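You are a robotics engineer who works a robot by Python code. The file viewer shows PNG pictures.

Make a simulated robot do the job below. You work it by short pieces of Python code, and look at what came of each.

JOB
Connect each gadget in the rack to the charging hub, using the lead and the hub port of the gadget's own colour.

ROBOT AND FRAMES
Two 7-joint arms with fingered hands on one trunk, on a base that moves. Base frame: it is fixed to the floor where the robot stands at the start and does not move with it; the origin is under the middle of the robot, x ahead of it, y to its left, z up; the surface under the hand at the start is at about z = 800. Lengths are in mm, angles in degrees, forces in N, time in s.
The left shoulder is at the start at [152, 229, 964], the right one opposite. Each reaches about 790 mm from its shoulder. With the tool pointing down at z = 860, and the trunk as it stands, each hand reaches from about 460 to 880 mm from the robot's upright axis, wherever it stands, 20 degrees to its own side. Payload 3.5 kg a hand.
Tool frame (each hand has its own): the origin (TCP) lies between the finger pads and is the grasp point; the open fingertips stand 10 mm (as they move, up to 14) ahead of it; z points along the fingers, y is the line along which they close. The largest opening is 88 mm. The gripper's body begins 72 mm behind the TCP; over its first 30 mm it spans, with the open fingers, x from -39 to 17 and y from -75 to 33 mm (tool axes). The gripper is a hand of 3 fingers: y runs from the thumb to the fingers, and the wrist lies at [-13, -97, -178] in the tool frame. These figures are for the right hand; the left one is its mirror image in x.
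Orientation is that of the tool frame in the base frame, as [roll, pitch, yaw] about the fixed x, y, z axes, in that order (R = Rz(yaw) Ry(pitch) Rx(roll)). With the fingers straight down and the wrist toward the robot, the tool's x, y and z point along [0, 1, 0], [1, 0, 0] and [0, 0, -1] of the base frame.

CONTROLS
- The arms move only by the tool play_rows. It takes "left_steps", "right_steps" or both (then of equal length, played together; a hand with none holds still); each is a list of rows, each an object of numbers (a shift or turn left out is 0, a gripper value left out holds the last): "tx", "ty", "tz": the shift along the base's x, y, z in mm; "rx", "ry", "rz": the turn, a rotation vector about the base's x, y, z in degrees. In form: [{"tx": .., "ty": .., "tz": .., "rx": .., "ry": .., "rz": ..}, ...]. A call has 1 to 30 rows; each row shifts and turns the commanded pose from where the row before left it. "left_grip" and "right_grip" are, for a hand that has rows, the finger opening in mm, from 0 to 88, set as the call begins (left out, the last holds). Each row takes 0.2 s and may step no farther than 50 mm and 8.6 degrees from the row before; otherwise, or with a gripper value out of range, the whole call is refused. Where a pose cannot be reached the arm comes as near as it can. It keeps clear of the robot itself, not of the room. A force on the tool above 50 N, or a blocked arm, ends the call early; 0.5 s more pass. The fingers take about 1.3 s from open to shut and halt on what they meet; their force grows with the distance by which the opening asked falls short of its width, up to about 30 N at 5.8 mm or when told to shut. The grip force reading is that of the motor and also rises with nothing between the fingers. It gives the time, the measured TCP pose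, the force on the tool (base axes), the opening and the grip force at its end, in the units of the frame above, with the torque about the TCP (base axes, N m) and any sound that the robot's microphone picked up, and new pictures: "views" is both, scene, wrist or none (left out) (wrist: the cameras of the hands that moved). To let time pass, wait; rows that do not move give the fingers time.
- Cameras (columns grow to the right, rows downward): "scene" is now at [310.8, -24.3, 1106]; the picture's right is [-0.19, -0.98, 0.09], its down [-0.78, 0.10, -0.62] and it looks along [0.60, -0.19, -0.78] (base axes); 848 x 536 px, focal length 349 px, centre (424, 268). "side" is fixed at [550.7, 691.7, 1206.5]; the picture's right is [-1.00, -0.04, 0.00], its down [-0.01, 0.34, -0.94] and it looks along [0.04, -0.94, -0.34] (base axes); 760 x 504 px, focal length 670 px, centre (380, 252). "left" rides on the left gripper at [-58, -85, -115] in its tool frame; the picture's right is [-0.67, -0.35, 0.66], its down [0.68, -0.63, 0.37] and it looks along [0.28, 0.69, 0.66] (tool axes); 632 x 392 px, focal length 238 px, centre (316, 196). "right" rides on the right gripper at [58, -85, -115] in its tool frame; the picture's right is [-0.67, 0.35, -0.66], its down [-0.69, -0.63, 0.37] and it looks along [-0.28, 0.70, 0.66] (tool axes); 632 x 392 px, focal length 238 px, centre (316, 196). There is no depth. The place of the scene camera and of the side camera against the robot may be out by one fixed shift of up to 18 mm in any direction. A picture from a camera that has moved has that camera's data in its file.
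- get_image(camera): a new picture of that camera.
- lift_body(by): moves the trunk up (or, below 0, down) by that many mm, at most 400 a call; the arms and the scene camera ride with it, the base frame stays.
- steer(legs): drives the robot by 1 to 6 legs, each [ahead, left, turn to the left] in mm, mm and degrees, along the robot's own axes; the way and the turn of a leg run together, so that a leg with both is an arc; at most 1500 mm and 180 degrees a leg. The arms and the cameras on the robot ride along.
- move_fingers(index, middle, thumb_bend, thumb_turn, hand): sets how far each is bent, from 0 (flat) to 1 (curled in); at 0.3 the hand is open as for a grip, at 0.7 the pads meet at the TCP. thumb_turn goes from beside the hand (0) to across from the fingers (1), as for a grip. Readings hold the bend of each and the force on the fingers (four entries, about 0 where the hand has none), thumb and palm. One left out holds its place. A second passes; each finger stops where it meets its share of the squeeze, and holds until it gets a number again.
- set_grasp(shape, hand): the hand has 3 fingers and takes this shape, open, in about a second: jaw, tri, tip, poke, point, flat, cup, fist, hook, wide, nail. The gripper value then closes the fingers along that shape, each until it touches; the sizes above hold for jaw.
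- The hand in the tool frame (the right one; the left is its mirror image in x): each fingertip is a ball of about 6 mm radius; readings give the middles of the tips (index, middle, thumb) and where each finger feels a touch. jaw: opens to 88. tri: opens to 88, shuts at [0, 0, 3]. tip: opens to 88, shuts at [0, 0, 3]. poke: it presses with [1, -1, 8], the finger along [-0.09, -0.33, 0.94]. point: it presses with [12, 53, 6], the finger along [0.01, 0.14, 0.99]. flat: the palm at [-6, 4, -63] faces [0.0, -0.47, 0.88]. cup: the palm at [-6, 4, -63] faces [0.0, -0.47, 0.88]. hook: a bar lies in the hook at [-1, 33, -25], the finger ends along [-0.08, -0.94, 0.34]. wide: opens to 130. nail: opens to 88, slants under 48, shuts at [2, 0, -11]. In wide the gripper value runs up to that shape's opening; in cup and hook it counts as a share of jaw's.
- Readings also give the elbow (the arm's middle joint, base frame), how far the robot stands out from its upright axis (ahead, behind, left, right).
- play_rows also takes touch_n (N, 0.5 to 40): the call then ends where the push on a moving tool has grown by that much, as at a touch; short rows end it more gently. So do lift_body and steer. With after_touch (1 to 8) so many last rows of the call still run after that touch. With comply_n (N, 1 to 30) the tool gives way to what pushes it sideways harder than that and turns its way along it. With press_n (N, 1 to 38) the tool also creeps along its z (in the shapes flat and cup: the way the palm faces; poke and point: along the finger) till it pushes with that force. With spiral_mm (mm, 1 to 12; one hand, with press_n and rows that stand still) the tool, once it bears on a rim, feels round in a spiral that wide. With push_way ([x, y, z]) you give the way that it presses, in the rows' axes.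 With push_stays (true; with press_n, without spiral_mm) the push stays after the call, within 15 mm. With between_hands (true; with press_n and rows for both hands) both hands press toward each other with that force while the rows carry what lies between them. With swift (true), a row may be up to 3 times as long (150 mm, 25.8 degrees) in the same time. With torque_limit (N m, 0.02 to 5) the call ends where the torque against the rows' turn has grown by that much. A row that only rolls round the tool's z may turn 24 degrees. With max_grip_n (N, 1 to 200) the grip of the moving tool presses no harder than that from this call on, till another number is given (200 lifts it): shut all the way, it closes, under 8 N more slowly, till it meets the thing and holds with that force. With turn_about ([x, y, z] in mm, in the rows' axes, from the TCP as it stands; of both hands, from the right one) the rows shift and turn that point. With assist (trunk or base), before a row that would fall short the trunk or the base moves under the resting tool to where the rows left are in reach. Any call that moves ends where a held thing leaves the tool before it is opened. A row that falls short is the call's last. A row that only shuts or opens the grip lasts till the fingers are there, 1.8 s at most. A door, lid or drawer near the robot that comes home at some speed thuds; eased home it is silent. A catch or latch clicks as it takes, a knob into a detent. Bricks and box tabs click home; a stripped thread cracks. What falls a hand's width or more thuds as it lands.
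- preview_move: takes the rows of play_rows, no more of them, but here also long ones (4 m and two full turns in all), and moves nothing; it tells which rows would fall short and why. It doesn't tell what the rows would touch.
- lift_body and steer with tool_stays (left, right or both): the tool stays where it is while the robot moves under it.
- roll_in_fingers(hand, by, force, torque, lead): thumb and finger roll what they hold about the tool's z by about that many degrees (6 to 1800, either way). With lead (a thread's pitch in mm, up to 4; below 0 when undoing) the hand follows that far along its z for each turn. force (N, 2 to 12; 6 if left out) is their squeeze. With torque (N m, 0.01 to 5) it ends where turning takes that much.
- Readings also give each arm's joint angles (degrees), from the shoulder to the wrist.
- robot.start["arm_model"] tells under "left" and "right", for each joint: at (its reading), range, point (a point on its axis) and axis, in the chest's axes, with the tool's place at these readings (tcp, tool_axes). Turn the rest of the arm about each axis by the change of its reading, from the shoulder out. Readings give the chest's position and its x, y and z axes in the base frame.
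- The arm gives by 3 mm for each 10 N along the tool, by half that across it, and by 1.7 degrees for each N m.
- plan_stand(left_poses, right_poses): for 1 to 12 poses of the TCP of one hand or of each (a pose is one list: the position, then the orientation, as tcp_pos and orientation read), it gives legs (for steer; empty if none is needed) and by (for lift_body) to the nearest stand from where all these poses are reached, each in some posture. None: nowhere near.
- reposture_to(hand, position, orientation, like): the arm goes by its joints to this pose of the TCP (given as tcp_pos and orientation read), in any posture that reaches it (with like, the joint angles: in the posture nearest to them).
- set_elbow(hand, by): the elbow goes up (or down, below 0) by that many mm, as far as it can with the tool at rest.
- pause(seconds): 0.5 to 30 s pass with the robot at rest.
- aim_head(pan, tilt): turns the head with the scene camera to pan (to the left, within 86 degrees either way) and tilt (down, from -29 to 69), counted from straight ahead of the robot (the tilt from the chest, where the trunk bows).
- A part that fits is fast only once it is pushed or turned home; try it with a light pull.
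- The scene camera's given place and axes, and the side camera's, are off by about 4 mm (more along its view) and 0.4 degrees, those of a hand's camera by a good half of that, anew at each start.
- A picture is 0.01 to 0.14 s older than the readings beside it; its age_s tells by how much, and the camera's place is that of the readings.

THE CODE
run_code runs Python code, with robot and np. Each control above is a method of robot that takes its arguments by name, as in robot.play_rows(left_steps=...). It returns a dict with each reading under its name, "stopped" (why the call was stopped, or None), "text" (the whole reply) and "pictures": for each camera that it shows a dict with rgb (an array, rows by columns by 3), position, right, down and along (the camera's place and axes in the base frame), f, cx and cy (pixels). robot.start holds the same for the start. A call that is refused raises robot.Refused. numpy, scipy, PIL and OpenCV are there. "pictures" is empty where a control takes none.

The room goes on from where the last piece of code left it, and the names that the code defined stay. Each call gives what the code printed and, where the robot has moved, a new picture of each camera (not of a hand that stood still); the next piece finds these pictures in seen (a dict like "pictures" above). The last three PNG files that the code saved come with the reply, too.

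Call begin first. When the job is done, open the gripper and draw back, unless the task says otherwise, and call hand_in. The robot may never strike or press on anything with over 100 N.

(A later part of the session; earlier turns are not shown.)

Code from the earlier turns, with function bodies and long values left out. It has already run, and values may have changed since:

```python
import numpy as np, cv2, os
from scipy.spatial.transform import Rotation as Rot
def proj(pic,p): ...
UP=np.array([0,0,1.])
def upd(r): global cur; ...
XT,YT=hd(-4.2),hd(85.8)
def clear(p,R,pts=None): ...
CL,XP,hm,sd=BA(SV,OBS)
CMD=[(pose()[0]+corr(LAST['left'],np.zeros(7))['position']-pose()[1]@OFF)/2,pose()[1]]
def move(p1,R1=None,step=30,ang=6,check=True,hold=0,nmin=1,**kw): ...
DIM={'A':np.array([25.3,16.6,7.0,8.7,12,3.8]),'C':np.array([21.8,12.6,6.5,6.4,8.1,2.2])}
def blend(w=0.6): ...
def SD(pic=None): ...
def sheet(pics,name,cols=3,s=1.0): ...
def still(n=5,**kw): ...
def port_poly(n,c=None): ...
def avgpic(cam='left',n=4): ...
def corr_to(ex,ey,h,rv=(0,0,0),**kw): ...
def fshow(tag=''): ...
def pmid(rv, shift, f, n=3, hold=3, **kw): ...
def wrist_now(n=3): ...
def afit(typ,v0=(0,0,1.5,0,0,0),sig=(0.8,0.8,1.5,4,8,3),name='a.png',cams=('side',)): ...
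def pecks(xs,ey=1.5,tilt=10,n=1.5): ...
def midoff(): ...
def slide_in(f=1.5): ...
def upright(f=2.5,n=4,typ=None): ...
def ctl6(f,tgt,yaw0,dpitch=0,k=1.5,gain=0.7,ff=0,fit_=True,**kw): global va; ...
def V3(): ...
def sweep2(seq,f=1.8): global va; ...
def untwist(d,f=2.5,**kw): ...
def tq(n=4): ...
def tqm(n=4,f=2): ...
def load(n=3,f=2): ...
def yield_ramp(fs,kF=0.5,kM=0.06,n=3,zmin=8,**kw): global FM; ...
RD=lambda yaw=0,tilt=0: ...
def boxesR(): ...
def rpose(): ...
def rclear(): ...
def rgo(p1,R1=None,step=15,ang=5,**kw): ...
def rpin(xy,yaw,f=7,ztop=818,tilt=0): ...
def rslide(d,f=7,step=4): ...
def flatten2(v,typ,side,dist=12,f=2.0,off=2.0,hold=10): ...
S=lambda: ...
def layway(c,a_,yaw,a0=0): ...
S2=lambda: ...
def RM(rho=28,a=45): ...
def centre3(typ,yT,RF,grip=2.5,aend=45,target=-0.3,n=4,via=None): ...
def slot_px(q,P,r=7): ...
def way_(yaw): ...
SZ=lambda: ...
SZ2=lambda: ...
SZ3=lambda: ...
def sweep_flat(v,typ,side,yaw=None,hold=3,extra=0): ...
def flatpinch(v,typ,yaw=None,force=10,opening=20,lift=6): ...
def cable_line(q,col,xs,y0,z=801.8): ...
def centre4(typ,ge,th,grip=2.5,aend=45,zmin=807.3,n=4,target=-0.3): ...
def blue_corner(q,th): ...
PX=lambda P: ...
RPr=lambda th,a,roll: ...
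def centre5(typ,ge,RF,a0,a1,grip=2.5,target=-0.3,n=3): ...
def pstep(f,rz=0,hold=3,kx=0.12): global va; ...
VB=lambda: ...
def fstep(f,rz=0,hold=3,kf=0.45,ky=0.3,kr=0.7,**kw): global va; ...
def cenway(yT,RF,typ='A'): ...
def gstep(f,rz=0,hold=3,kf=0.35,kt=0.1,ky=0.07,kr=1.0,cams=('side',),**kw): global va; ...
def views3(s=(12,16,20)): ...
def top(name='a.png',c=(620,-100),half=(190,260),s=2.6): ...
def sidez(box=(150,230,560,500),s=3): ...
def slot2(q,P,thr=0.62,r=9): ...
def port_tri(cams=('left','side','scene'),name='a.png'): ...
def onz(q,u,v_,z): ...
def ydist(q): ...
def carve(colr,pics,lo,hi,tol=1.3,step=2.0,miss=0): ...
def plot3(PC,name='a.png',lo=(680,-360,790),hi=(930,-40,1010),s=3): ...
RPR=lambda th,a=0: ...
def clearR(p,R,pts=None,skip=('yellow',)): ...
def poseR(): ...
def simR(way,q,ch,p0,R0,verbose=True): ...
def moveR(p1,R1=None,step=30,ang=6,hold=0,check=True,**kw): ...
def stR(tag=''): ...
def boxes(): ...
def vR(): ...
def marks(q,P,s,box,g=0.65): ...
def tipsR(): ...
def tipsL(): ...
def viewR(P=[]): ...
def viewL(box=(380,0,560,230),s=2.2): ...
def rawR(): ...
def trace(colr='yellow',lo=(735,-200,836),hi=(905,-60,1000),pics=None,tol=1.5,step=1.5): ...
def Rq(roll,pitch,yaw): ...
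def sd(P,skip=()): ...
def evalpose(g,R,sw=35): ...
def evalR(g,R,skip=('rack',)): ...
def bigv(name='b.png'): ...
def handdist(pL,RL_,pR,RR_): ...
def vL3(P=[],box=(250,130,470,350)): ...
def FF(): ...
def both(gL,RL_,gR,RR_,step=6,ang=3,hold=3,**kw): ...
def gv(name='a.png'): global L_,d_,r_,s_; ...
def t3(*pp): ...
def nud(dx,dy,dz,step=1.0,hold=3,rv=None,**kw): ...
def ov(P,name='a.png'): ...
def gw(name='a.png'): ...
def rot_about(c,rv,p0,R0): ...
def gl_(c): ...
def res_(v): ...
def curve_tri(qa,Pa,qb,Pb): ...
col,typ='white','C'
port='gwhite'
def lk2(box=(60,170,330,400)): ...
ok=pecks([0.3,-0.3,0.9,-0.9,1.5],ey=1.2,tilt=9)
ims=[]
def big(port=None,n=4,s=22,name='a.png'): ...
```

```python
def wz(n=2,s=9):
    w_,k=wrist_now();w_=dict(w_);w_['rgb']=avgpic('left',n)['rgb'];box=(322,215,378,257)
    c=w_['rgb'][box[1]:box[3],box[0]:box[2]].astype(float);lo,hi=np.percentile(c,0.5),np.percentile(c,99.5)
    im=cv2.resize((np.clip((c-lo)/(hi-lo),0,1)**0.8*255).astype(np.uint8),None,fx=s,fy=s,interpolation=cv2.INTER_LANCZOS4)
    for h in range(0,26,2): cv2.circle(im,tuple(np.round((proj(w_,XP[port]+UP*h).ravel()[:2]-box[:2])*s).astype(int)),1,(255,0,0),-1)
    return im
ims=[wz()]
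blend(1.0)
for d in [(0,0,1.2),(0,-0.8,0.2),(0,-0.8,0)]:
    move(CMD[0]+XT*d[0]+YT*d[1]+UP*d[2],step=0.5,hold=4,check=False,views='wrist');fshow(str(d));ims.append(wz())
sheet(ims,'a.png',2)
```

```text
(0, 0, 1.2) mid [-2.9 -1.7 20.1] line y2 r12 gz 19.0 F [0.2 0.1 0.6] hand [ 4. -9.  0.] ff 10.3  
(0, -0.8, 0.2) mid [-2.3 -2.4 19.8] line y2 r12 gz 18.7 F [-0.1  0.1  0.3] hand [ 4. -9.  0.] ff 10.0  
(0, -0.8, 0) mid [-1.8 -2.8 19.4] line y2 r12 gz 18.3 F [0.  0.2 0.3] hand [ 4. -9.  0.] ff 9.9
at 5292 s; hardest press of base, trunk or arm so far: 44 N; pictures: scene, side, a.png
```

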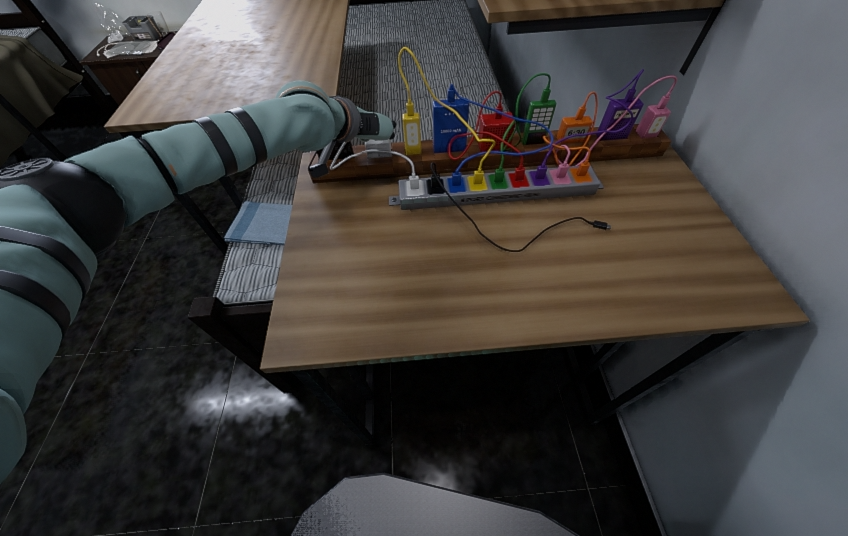

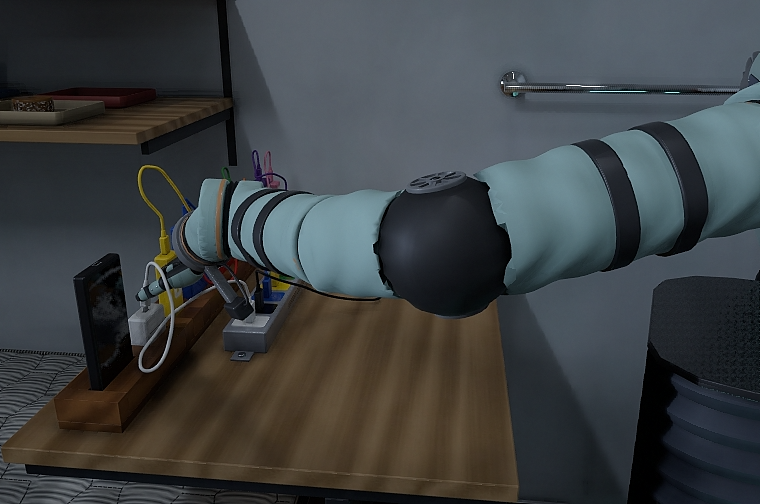

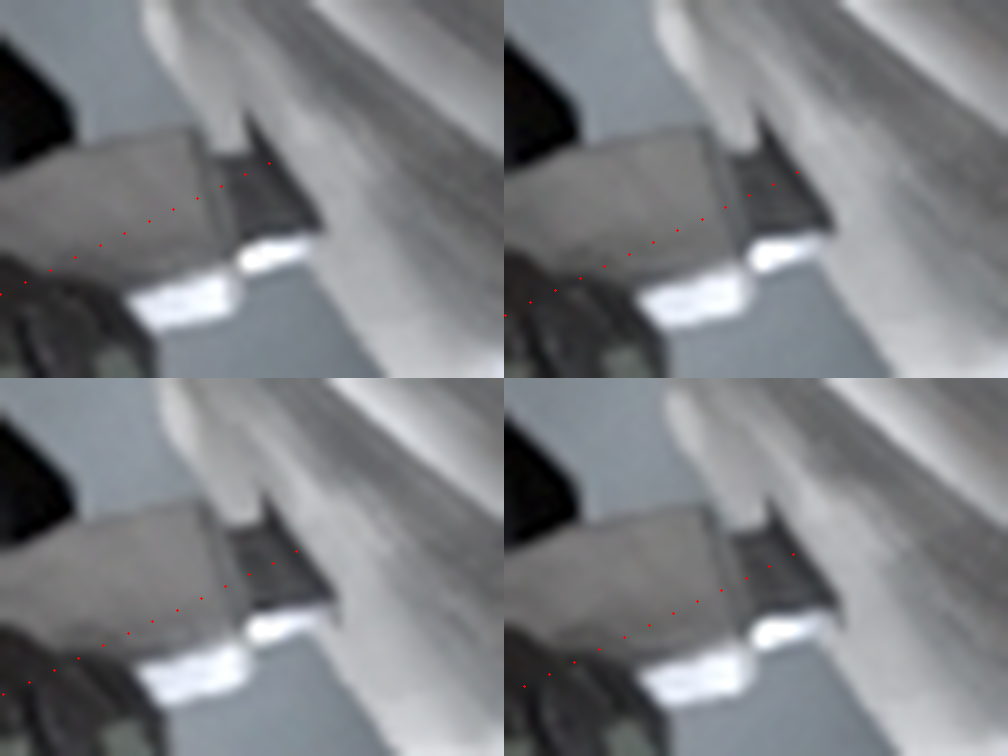

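```python
def roll_tip(rv,shift=(0,0,0),h=20,hold=4,**kw):
    dR=Rot.from_rotvec(np.radians(rv)).as_matrix();t=np.array(cur['left_fingertips']);c=CMD[0]+CMD[1]@((t[0]+t[2])/2)-UP*h
    return move(c+dR@(CMD[0]-c)+XT*shift[0]+YT*shift[1]+UP*shift[2],dR@CMD[1],step=0.6,ang=1.2,hold=hold,check=False,views='wrist',**kw)
ims=[]
for rv,sh in [(-XT*3,(0.3,-0.3,-0.5)),(-XT*3,(0.3,-0.2,-0.6)),(-XT*2.5,(0.2,0,-0.7))]:
    roll_tip(rv,sh);fshow('roll');ims.append(wz())
pmid([0,0,0],[0,0,0],2.5);fshow('press');ims.append(wz())
sheet(ims,'a.png',2);big(name='b.png')
```

```text
roll mid [ 0.2 -2.3 19.8] line y2 r9 gz 18.6 F [-0.1  0.6  0.7] hand [ 1. -9.  0.] ff 9.8  
roll mid [-1.4 -1.6 19.5] line y-0 r9 gz 17.8 F [-0.1  0.1  2.3] hand [-2. -9.  1.] ff 9.8  
roll mid [-0.6 -1.  20.2] line y-0 r7 gz 18.5 F [-0.1  0.2  2.7] hand [-4. -9.  1.] ff 9.9  
press mid [-0.6 -1.  20.2] line y-0 r7 gz 18.5 F [-0.4  0.1  2.4] hand [-4. -9.  1.] ff 9.9
at 5298 s; hardest press of base, trunk or arm so far: 44 N; pictures: scene, left, side, a.png, b.png
```

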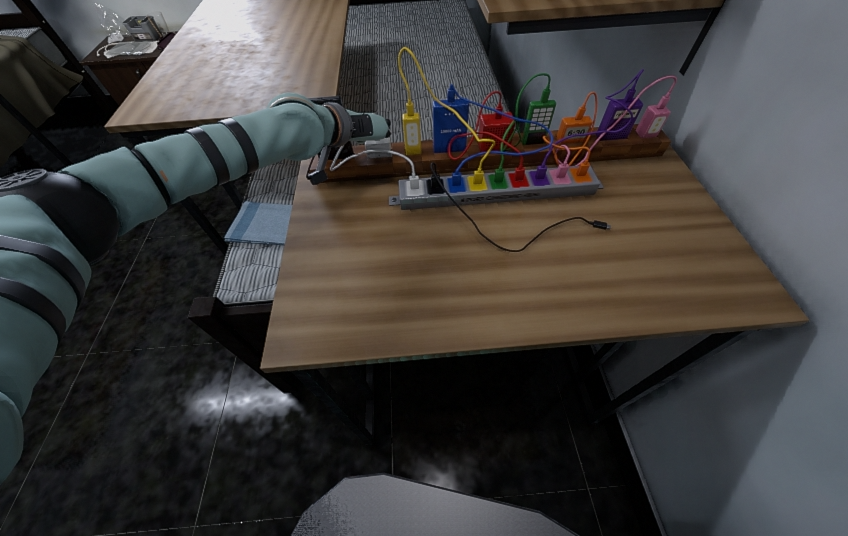

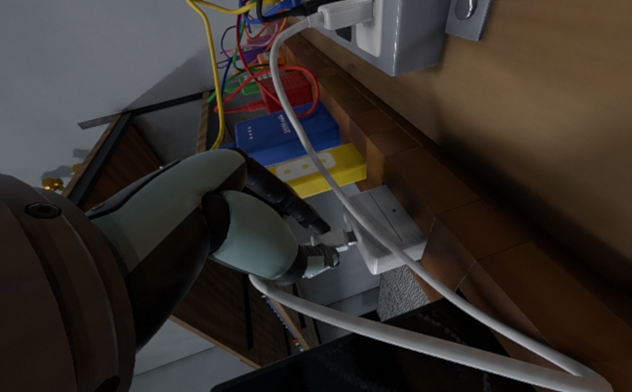

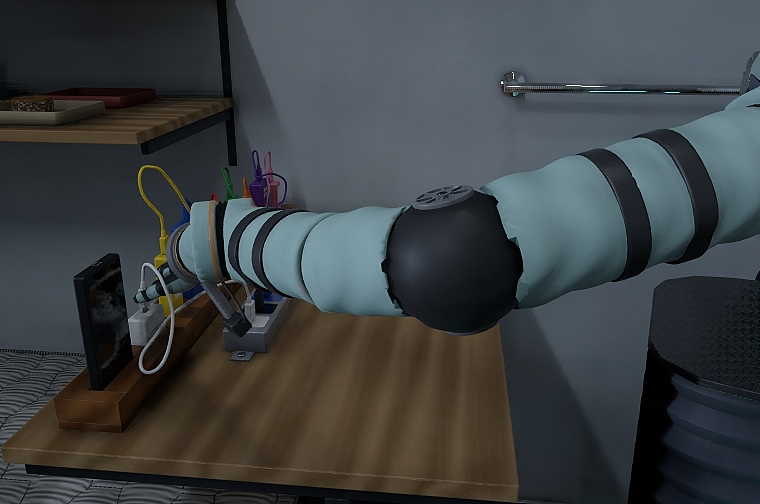

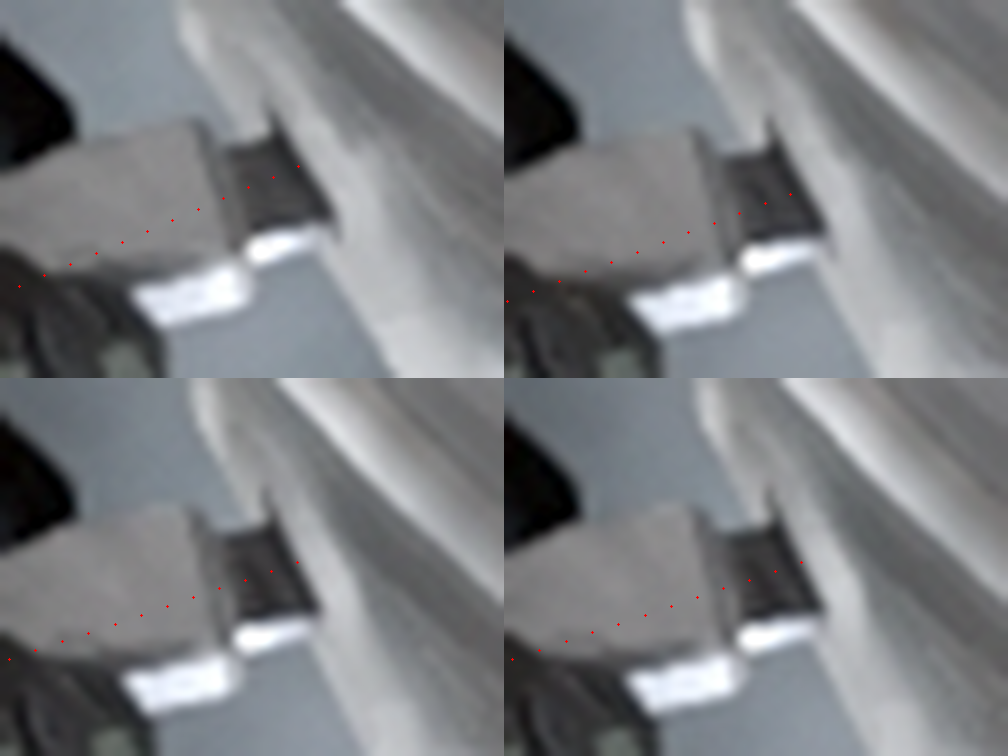

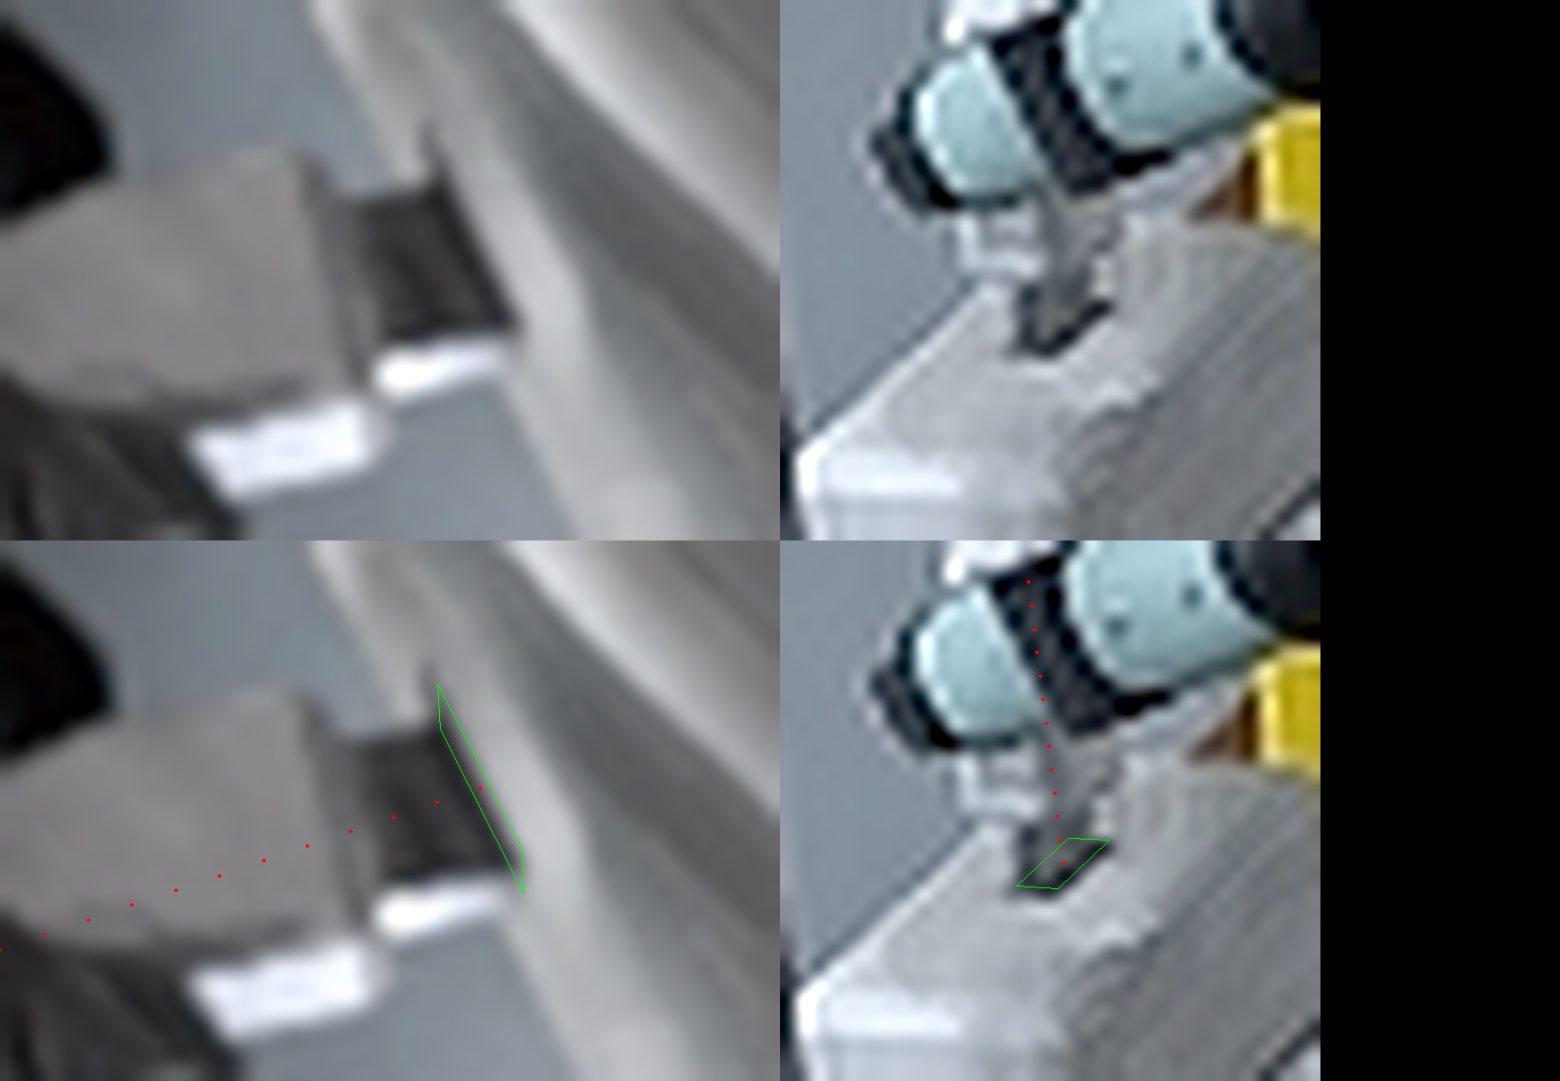

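```python
ims=[]
blend(1.0)
for d in [(0,-0.3,0.9),(0,-0.7,0.0),(0,-0.5,-0.5)]:
    move(CMD[0]+XT*d[0]+YT*d[1]+UP*d[2],step=0.5,hold=4,check=False,views='wrist');fshow(str(d));ims.append(wz())
pmid([0,0,0],[0,0,0],2.5);fshow('press');ims.append(wz())
sheet(ims,'a.png',2);big(name='b.png')
```

```text
(0, -0.3, 0.9) mid [-0.2  0.1 20.5] line y3 r2 gz 19.7 F [-0.1  0.3  0.3] hand [-4. -9.  1.] ff 10.0  
(0, -0.7, 0.0) mid [ 0.1 -1.2 21. ] line y-1 r5 gz 19.7 F [-0.2  0.6  0.7] hand [-4. -9.  1.] ff 9.7  
(0, -0.5, -0.5) mid [-0.3 -1.6 19.8] line y0 r6 gz 18.8 F [-0.3  0.5  0.1] hand [-4. -9.  1.] ff 9.2  
press mid [ 0.2 -1.2 18.6] line y1 r9 gz 17.1 F [-0.2  0.   1.8] hand [-4. -9.  1.] ff 9.9
at 5303 s; hardest press of base, trunk or arm so far: 44 N; pictures: scene, side, a.png, b.png
```

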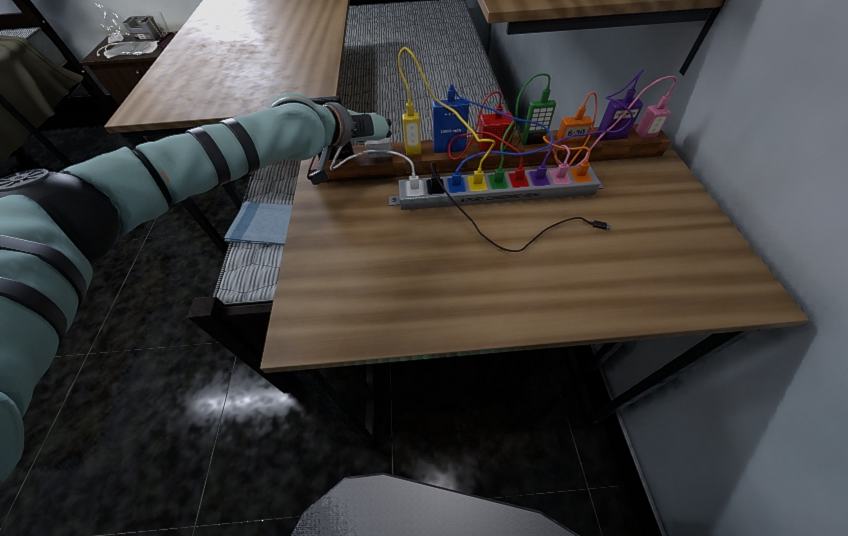

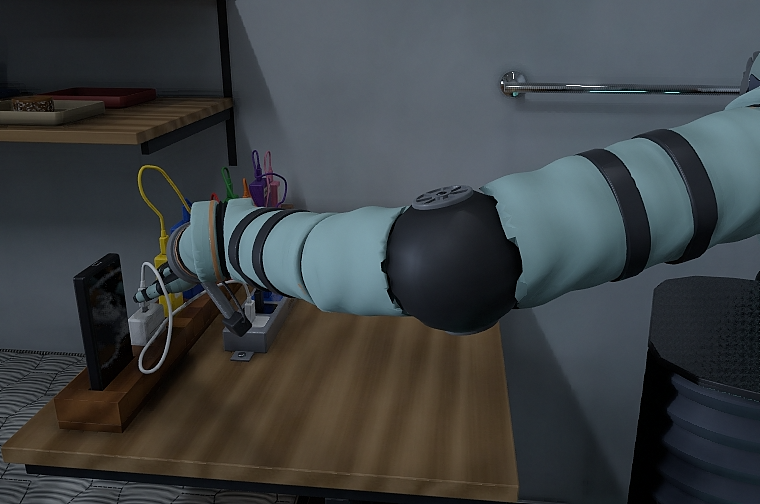

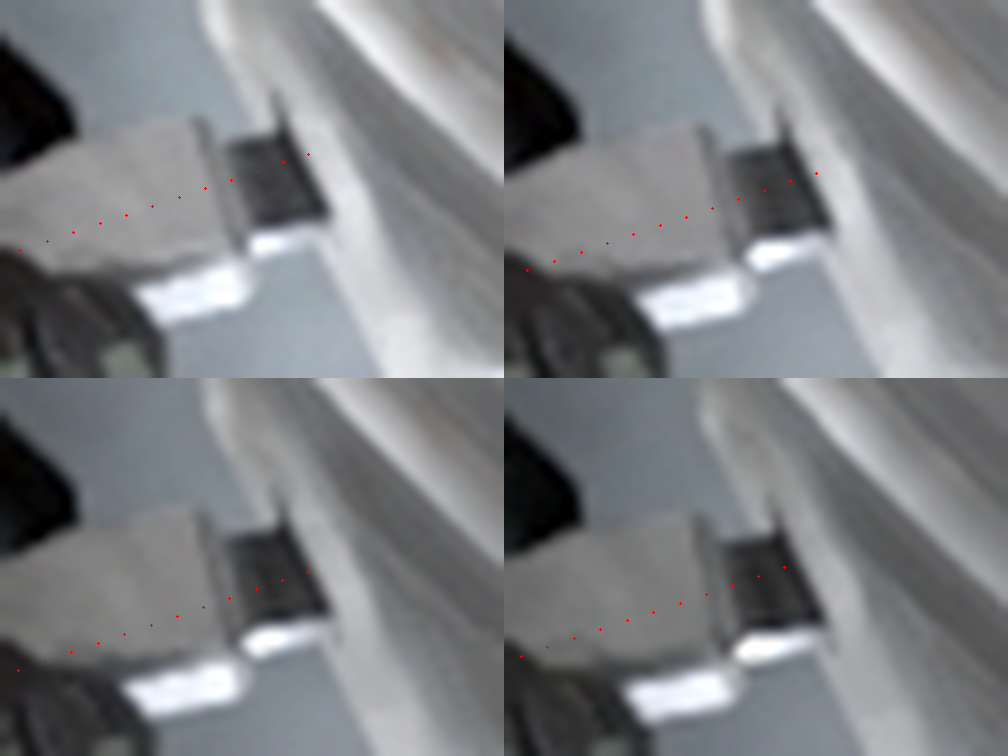

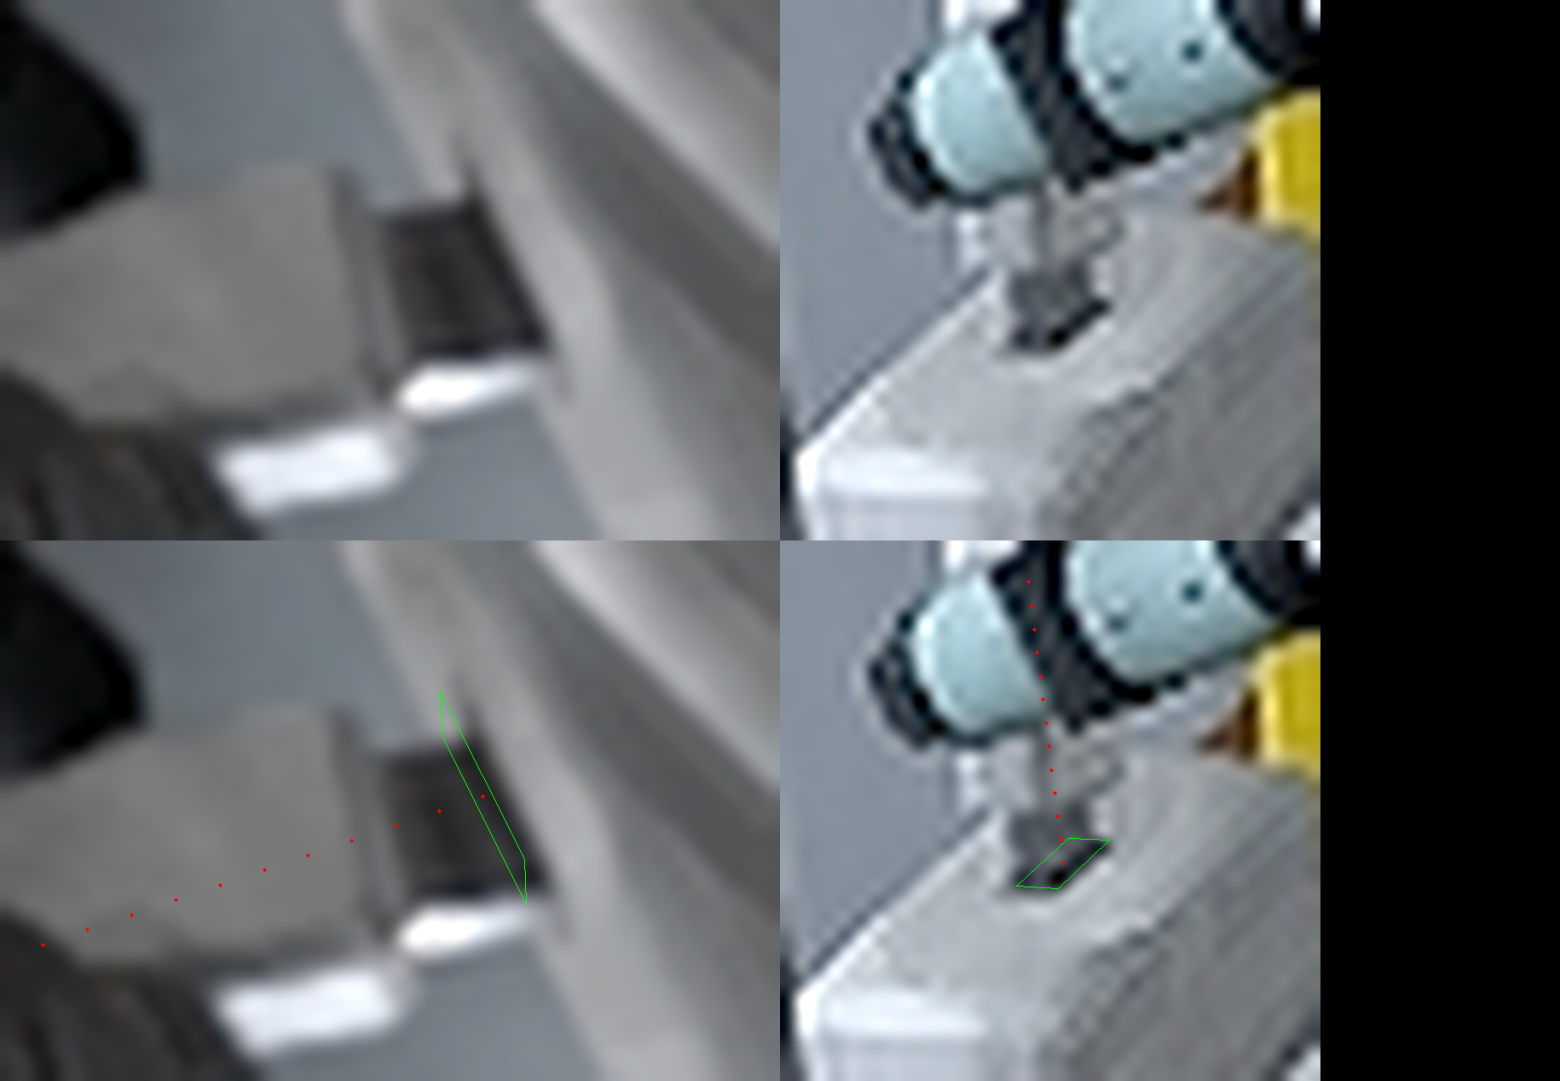

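```python
ims=[]
for i in range(3):
    pmid(-XT*2.5+UP*(2,-2,0)[i],YT*0.7-XT*0.2,2.3);fshow('up');ims.append(wz())
sheet(ims,'a.png',3);big(name='b.png');print(cur['left_joint angles'],clear(*CMD))
```

```text
up mid [-0.  -0.6 18.9] line y3 r6 gz 17.4 F [-0.2  0.1  2.6] hand [-6. -9.  3.] ff 9.7  
up mid [-1.   0.5 19.6] line y3 r3 gz 18.3 F [-0.2  0.6  2.3] hand [-9. -9.  1.] ff 10.1  
up mid [-0.1  1.5 18.8] line y3 r1 gz 17.6 F [-0.2  0.6  2.2] hand [-11.  -9.   2.] ff 10.2  
[66.6, 55.3, -62.2, 69.8, 94.9, -9.8, -69.0] (17.3, 'yellow', 'h8')
at 5307 s; hardest press of base, trunk or arm so far: 44 N; pictures: scene, left, side, a.png, b.png
```

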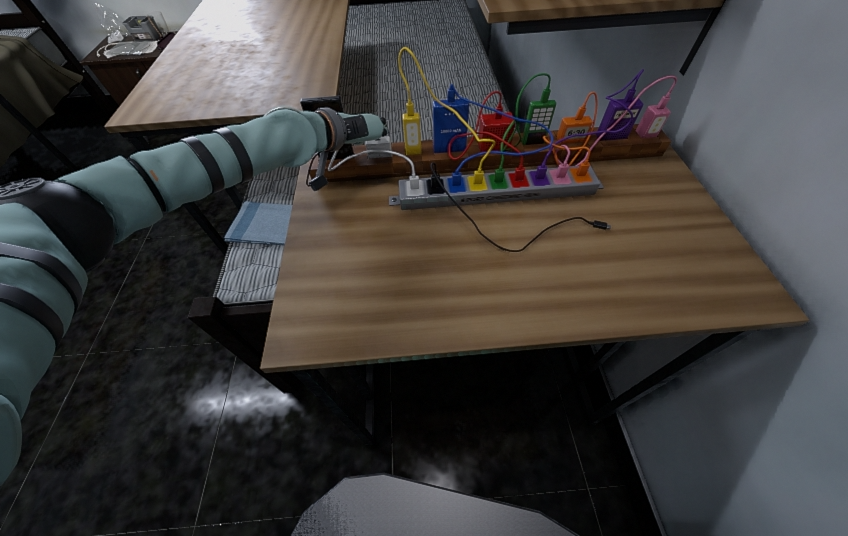

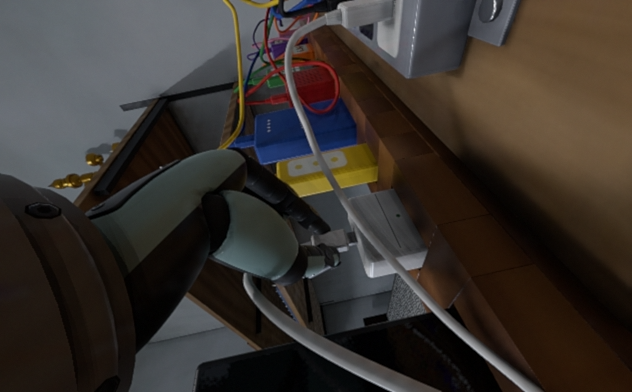

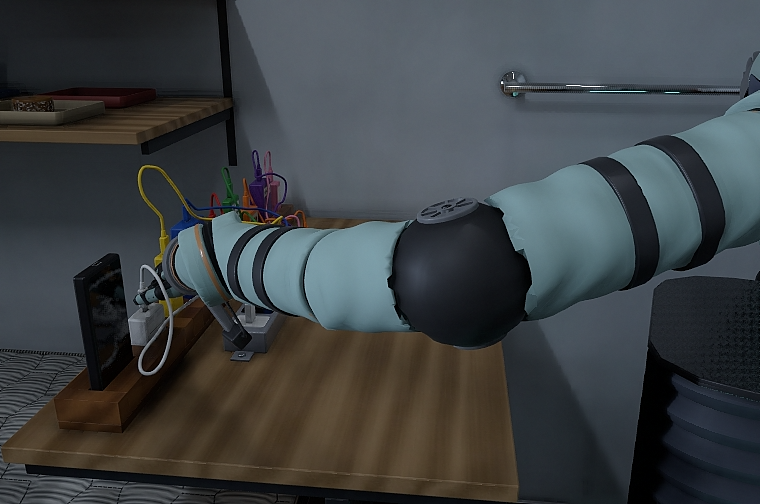

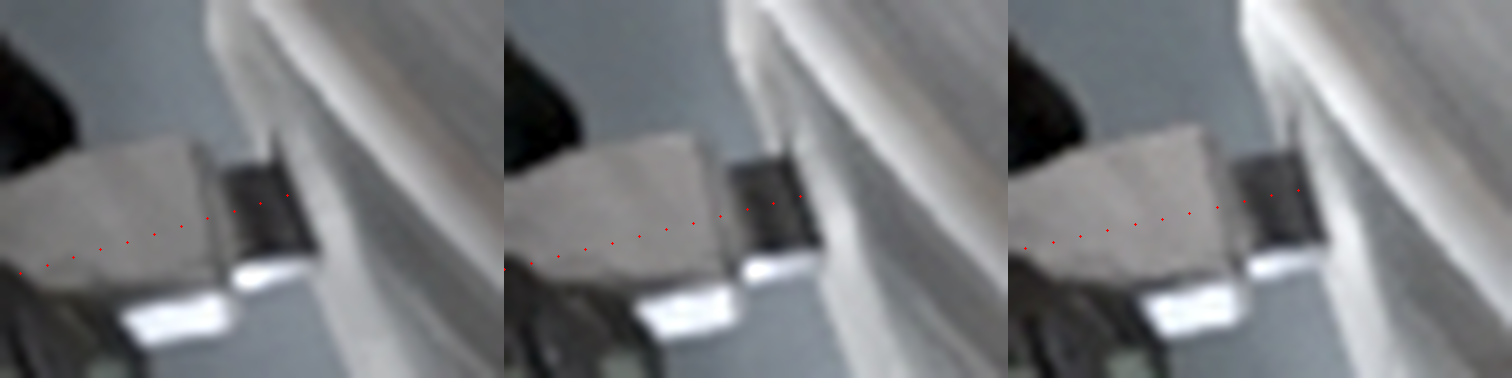

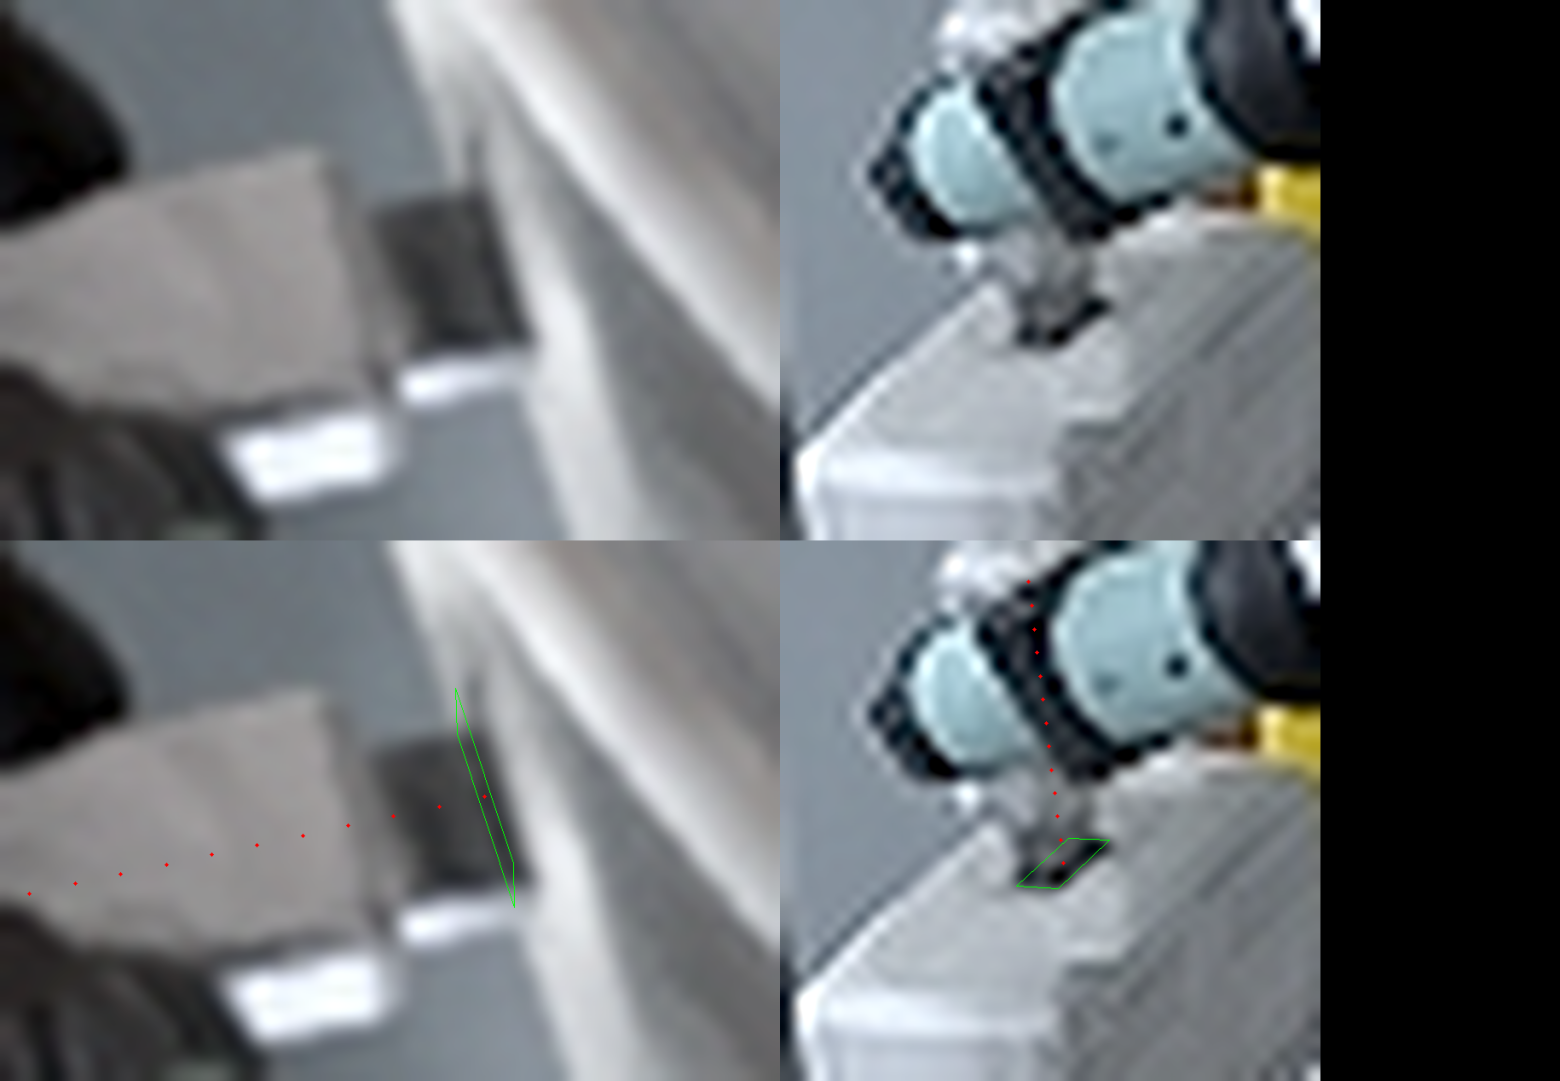

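```python
tgt=(-0.8,0.8);ims=[];W=[]
still(4,left_grip=0,max_grip_n=7.5)
for yw in (-1,-3,1):
    ctl6(3.2,tgt,yw,dpitch=4.0,k=1.0,gain=0.5,fit_=False);W.append(wz())
sheet(W,'a.png',3);big(name='b.png');print(cur['left_joint angles'],clear(*CMD))
```

```text
f3.2 mid [-1.9  1.2 19. ] line y-3 r4 gz 17.4 F [0.2 0.2 2.8] hand [-11.  -5.   0.] ff 8.2  
f3.2 mid [-1.3  0.5 19.5] line y-3 r4 gz 17.9 F [-0.   0.3  3.5] hand [-10.  -1.   1.] ff 8.0  
f3.2 mid [-0.9  0.9 19.2] line y-1 r4 gz 17.7 F [ 0.4 -0.1  3.4] hand [-10.   3.   3.] ff 8.2  
[70.6, 53.4, -61.1, 63.8, 107.3, -25.8, -65.4] (12.5, 'yellow', 'h8')
at 5312 s; hardest press of base, trunk or arm so far: 44 N; pictures: scene, left, side, a.png, b.png
```

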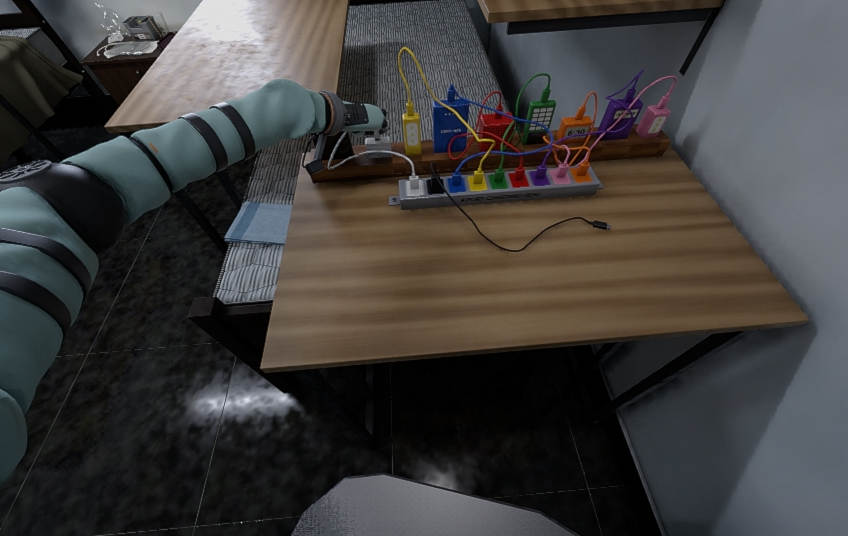

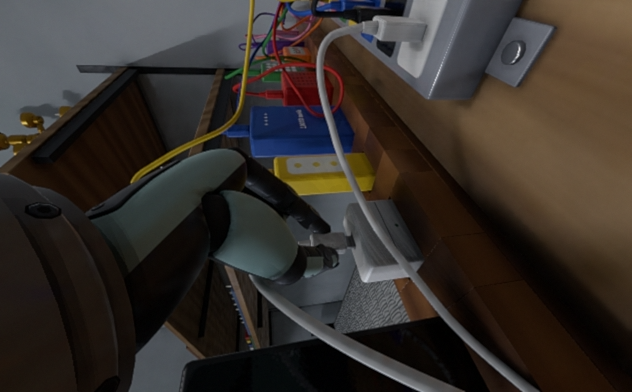

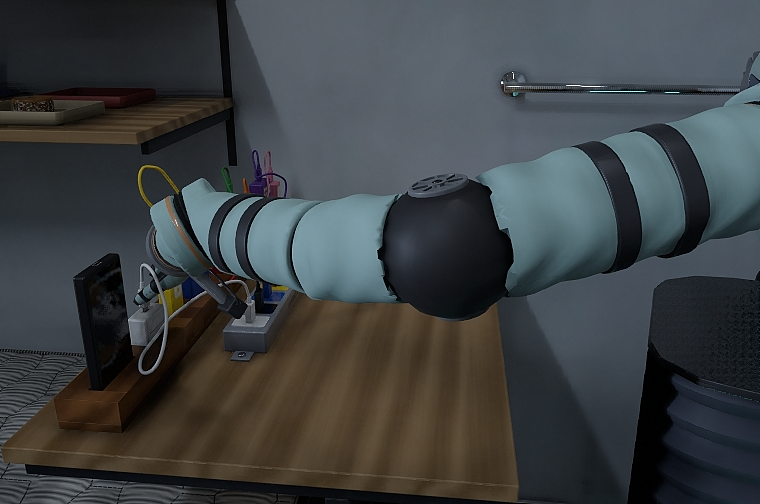

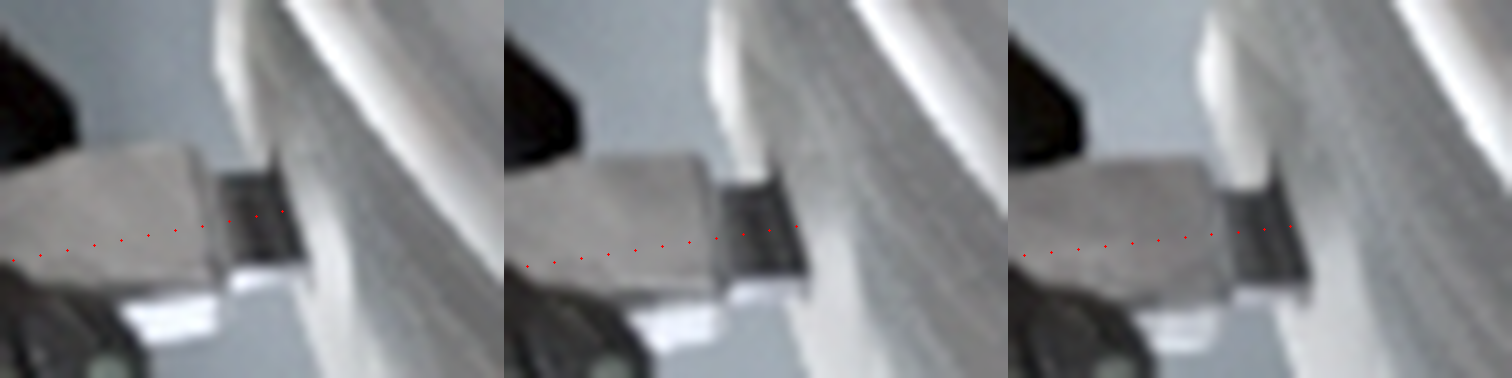

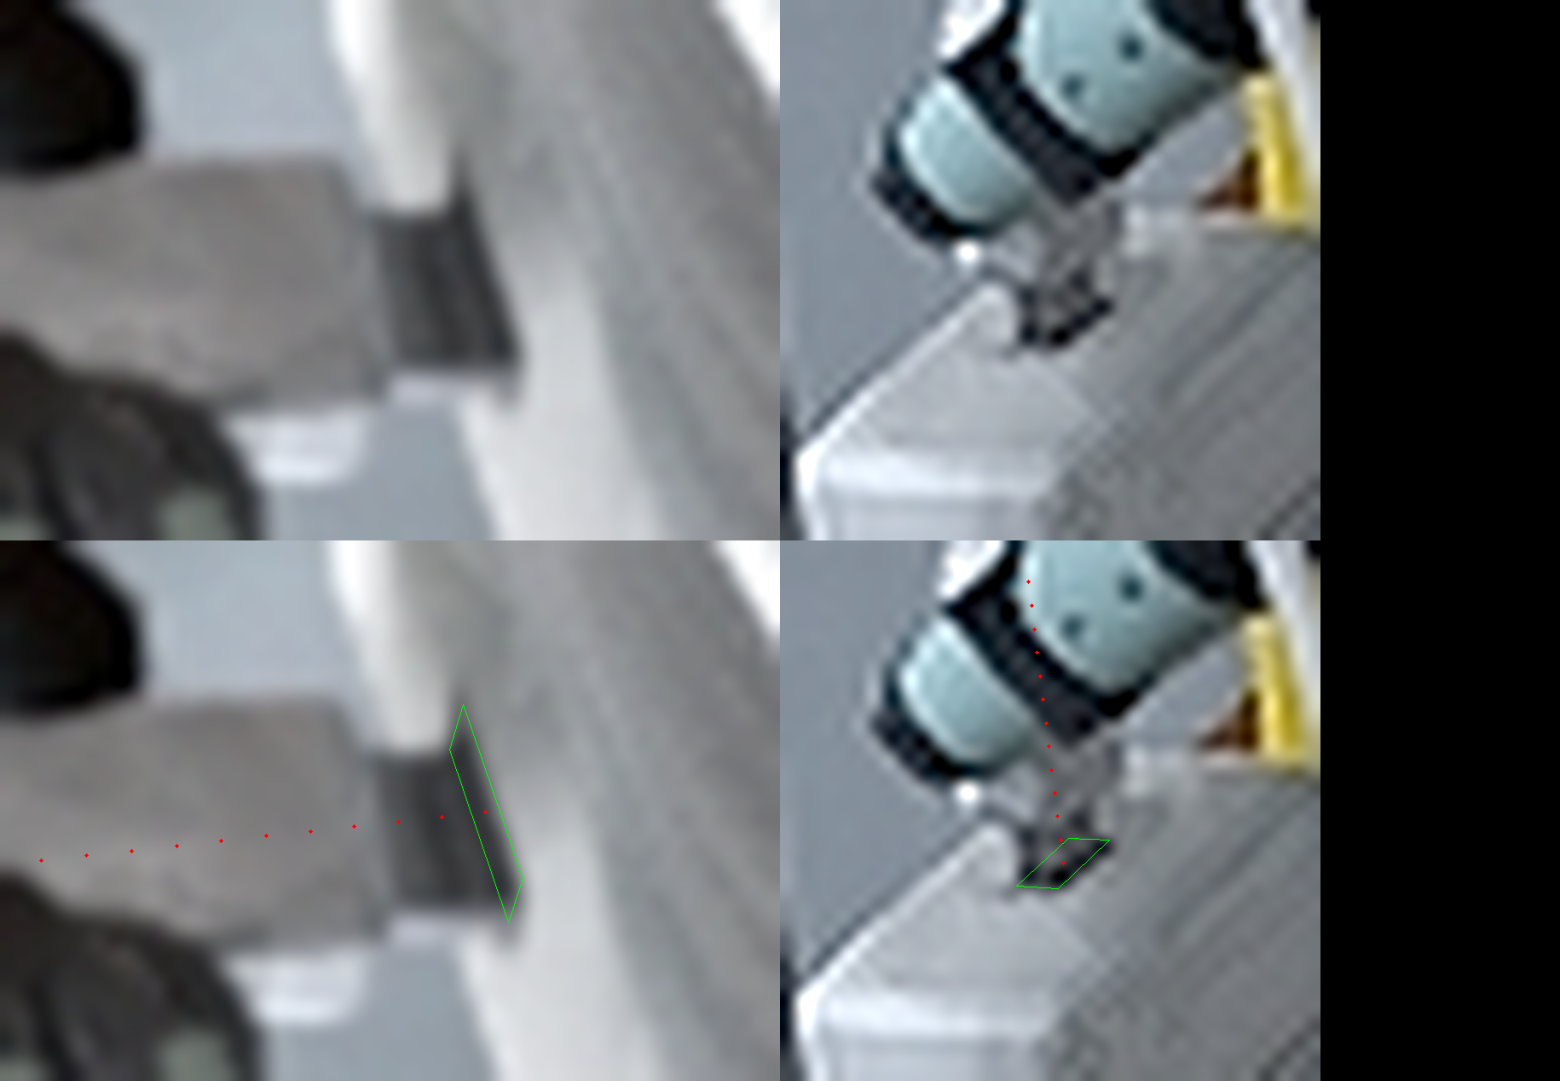

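```python
tgt=(-0.7,1.7);W=[]
for yw in (1,1):
    ctl6(3.4,tgt,yw,dpitch=4.3,k=1.0,gain=0.5,fit_=False);W.append(wz());print(clear(*CMD))
still(4,left_grip=0,max_grip_n=11)
ctl6(5,tgt,0.5,k=1.0,gain=0.5,fit_=False);W.append(wz())
sheet(W,'a.png',3);big(name='b.png');print(cur['left_joint angles'],clear(*CMD))
```

```text
f3.4 mid [ 0.8  1.1 19.6] line y0 r4 gz 18.2 F [ 0.6 -0.4  3.8] hand [-10.   7.   5.] ff 8.4  
(11.6, 'yellow', 'h8')
f3.4 mid [-1.4  1.1 18.5] line y0 r3 gz 17.2 F [1.1 0.2 4.1] hand [-11.  11.   6.] ff 8.3  
(11.9, 'yellow', 'h8')
f5.0 mid [-1.1  0.4 17.9] line y-1 r4 gz 17.2 F [ 0.5 -0.1  4.4] hand [-12.  11.   7.] ff 11.9  
[73.2, 51.8, -61.6, 59.1, 112.0, -32.7, -58.4] (11.7, 'yellow', 'h8')
at 5318 s; hardest press of base, trunk or arm so far: 44 N; pictures: scene, left, side, a.png, b.png
```

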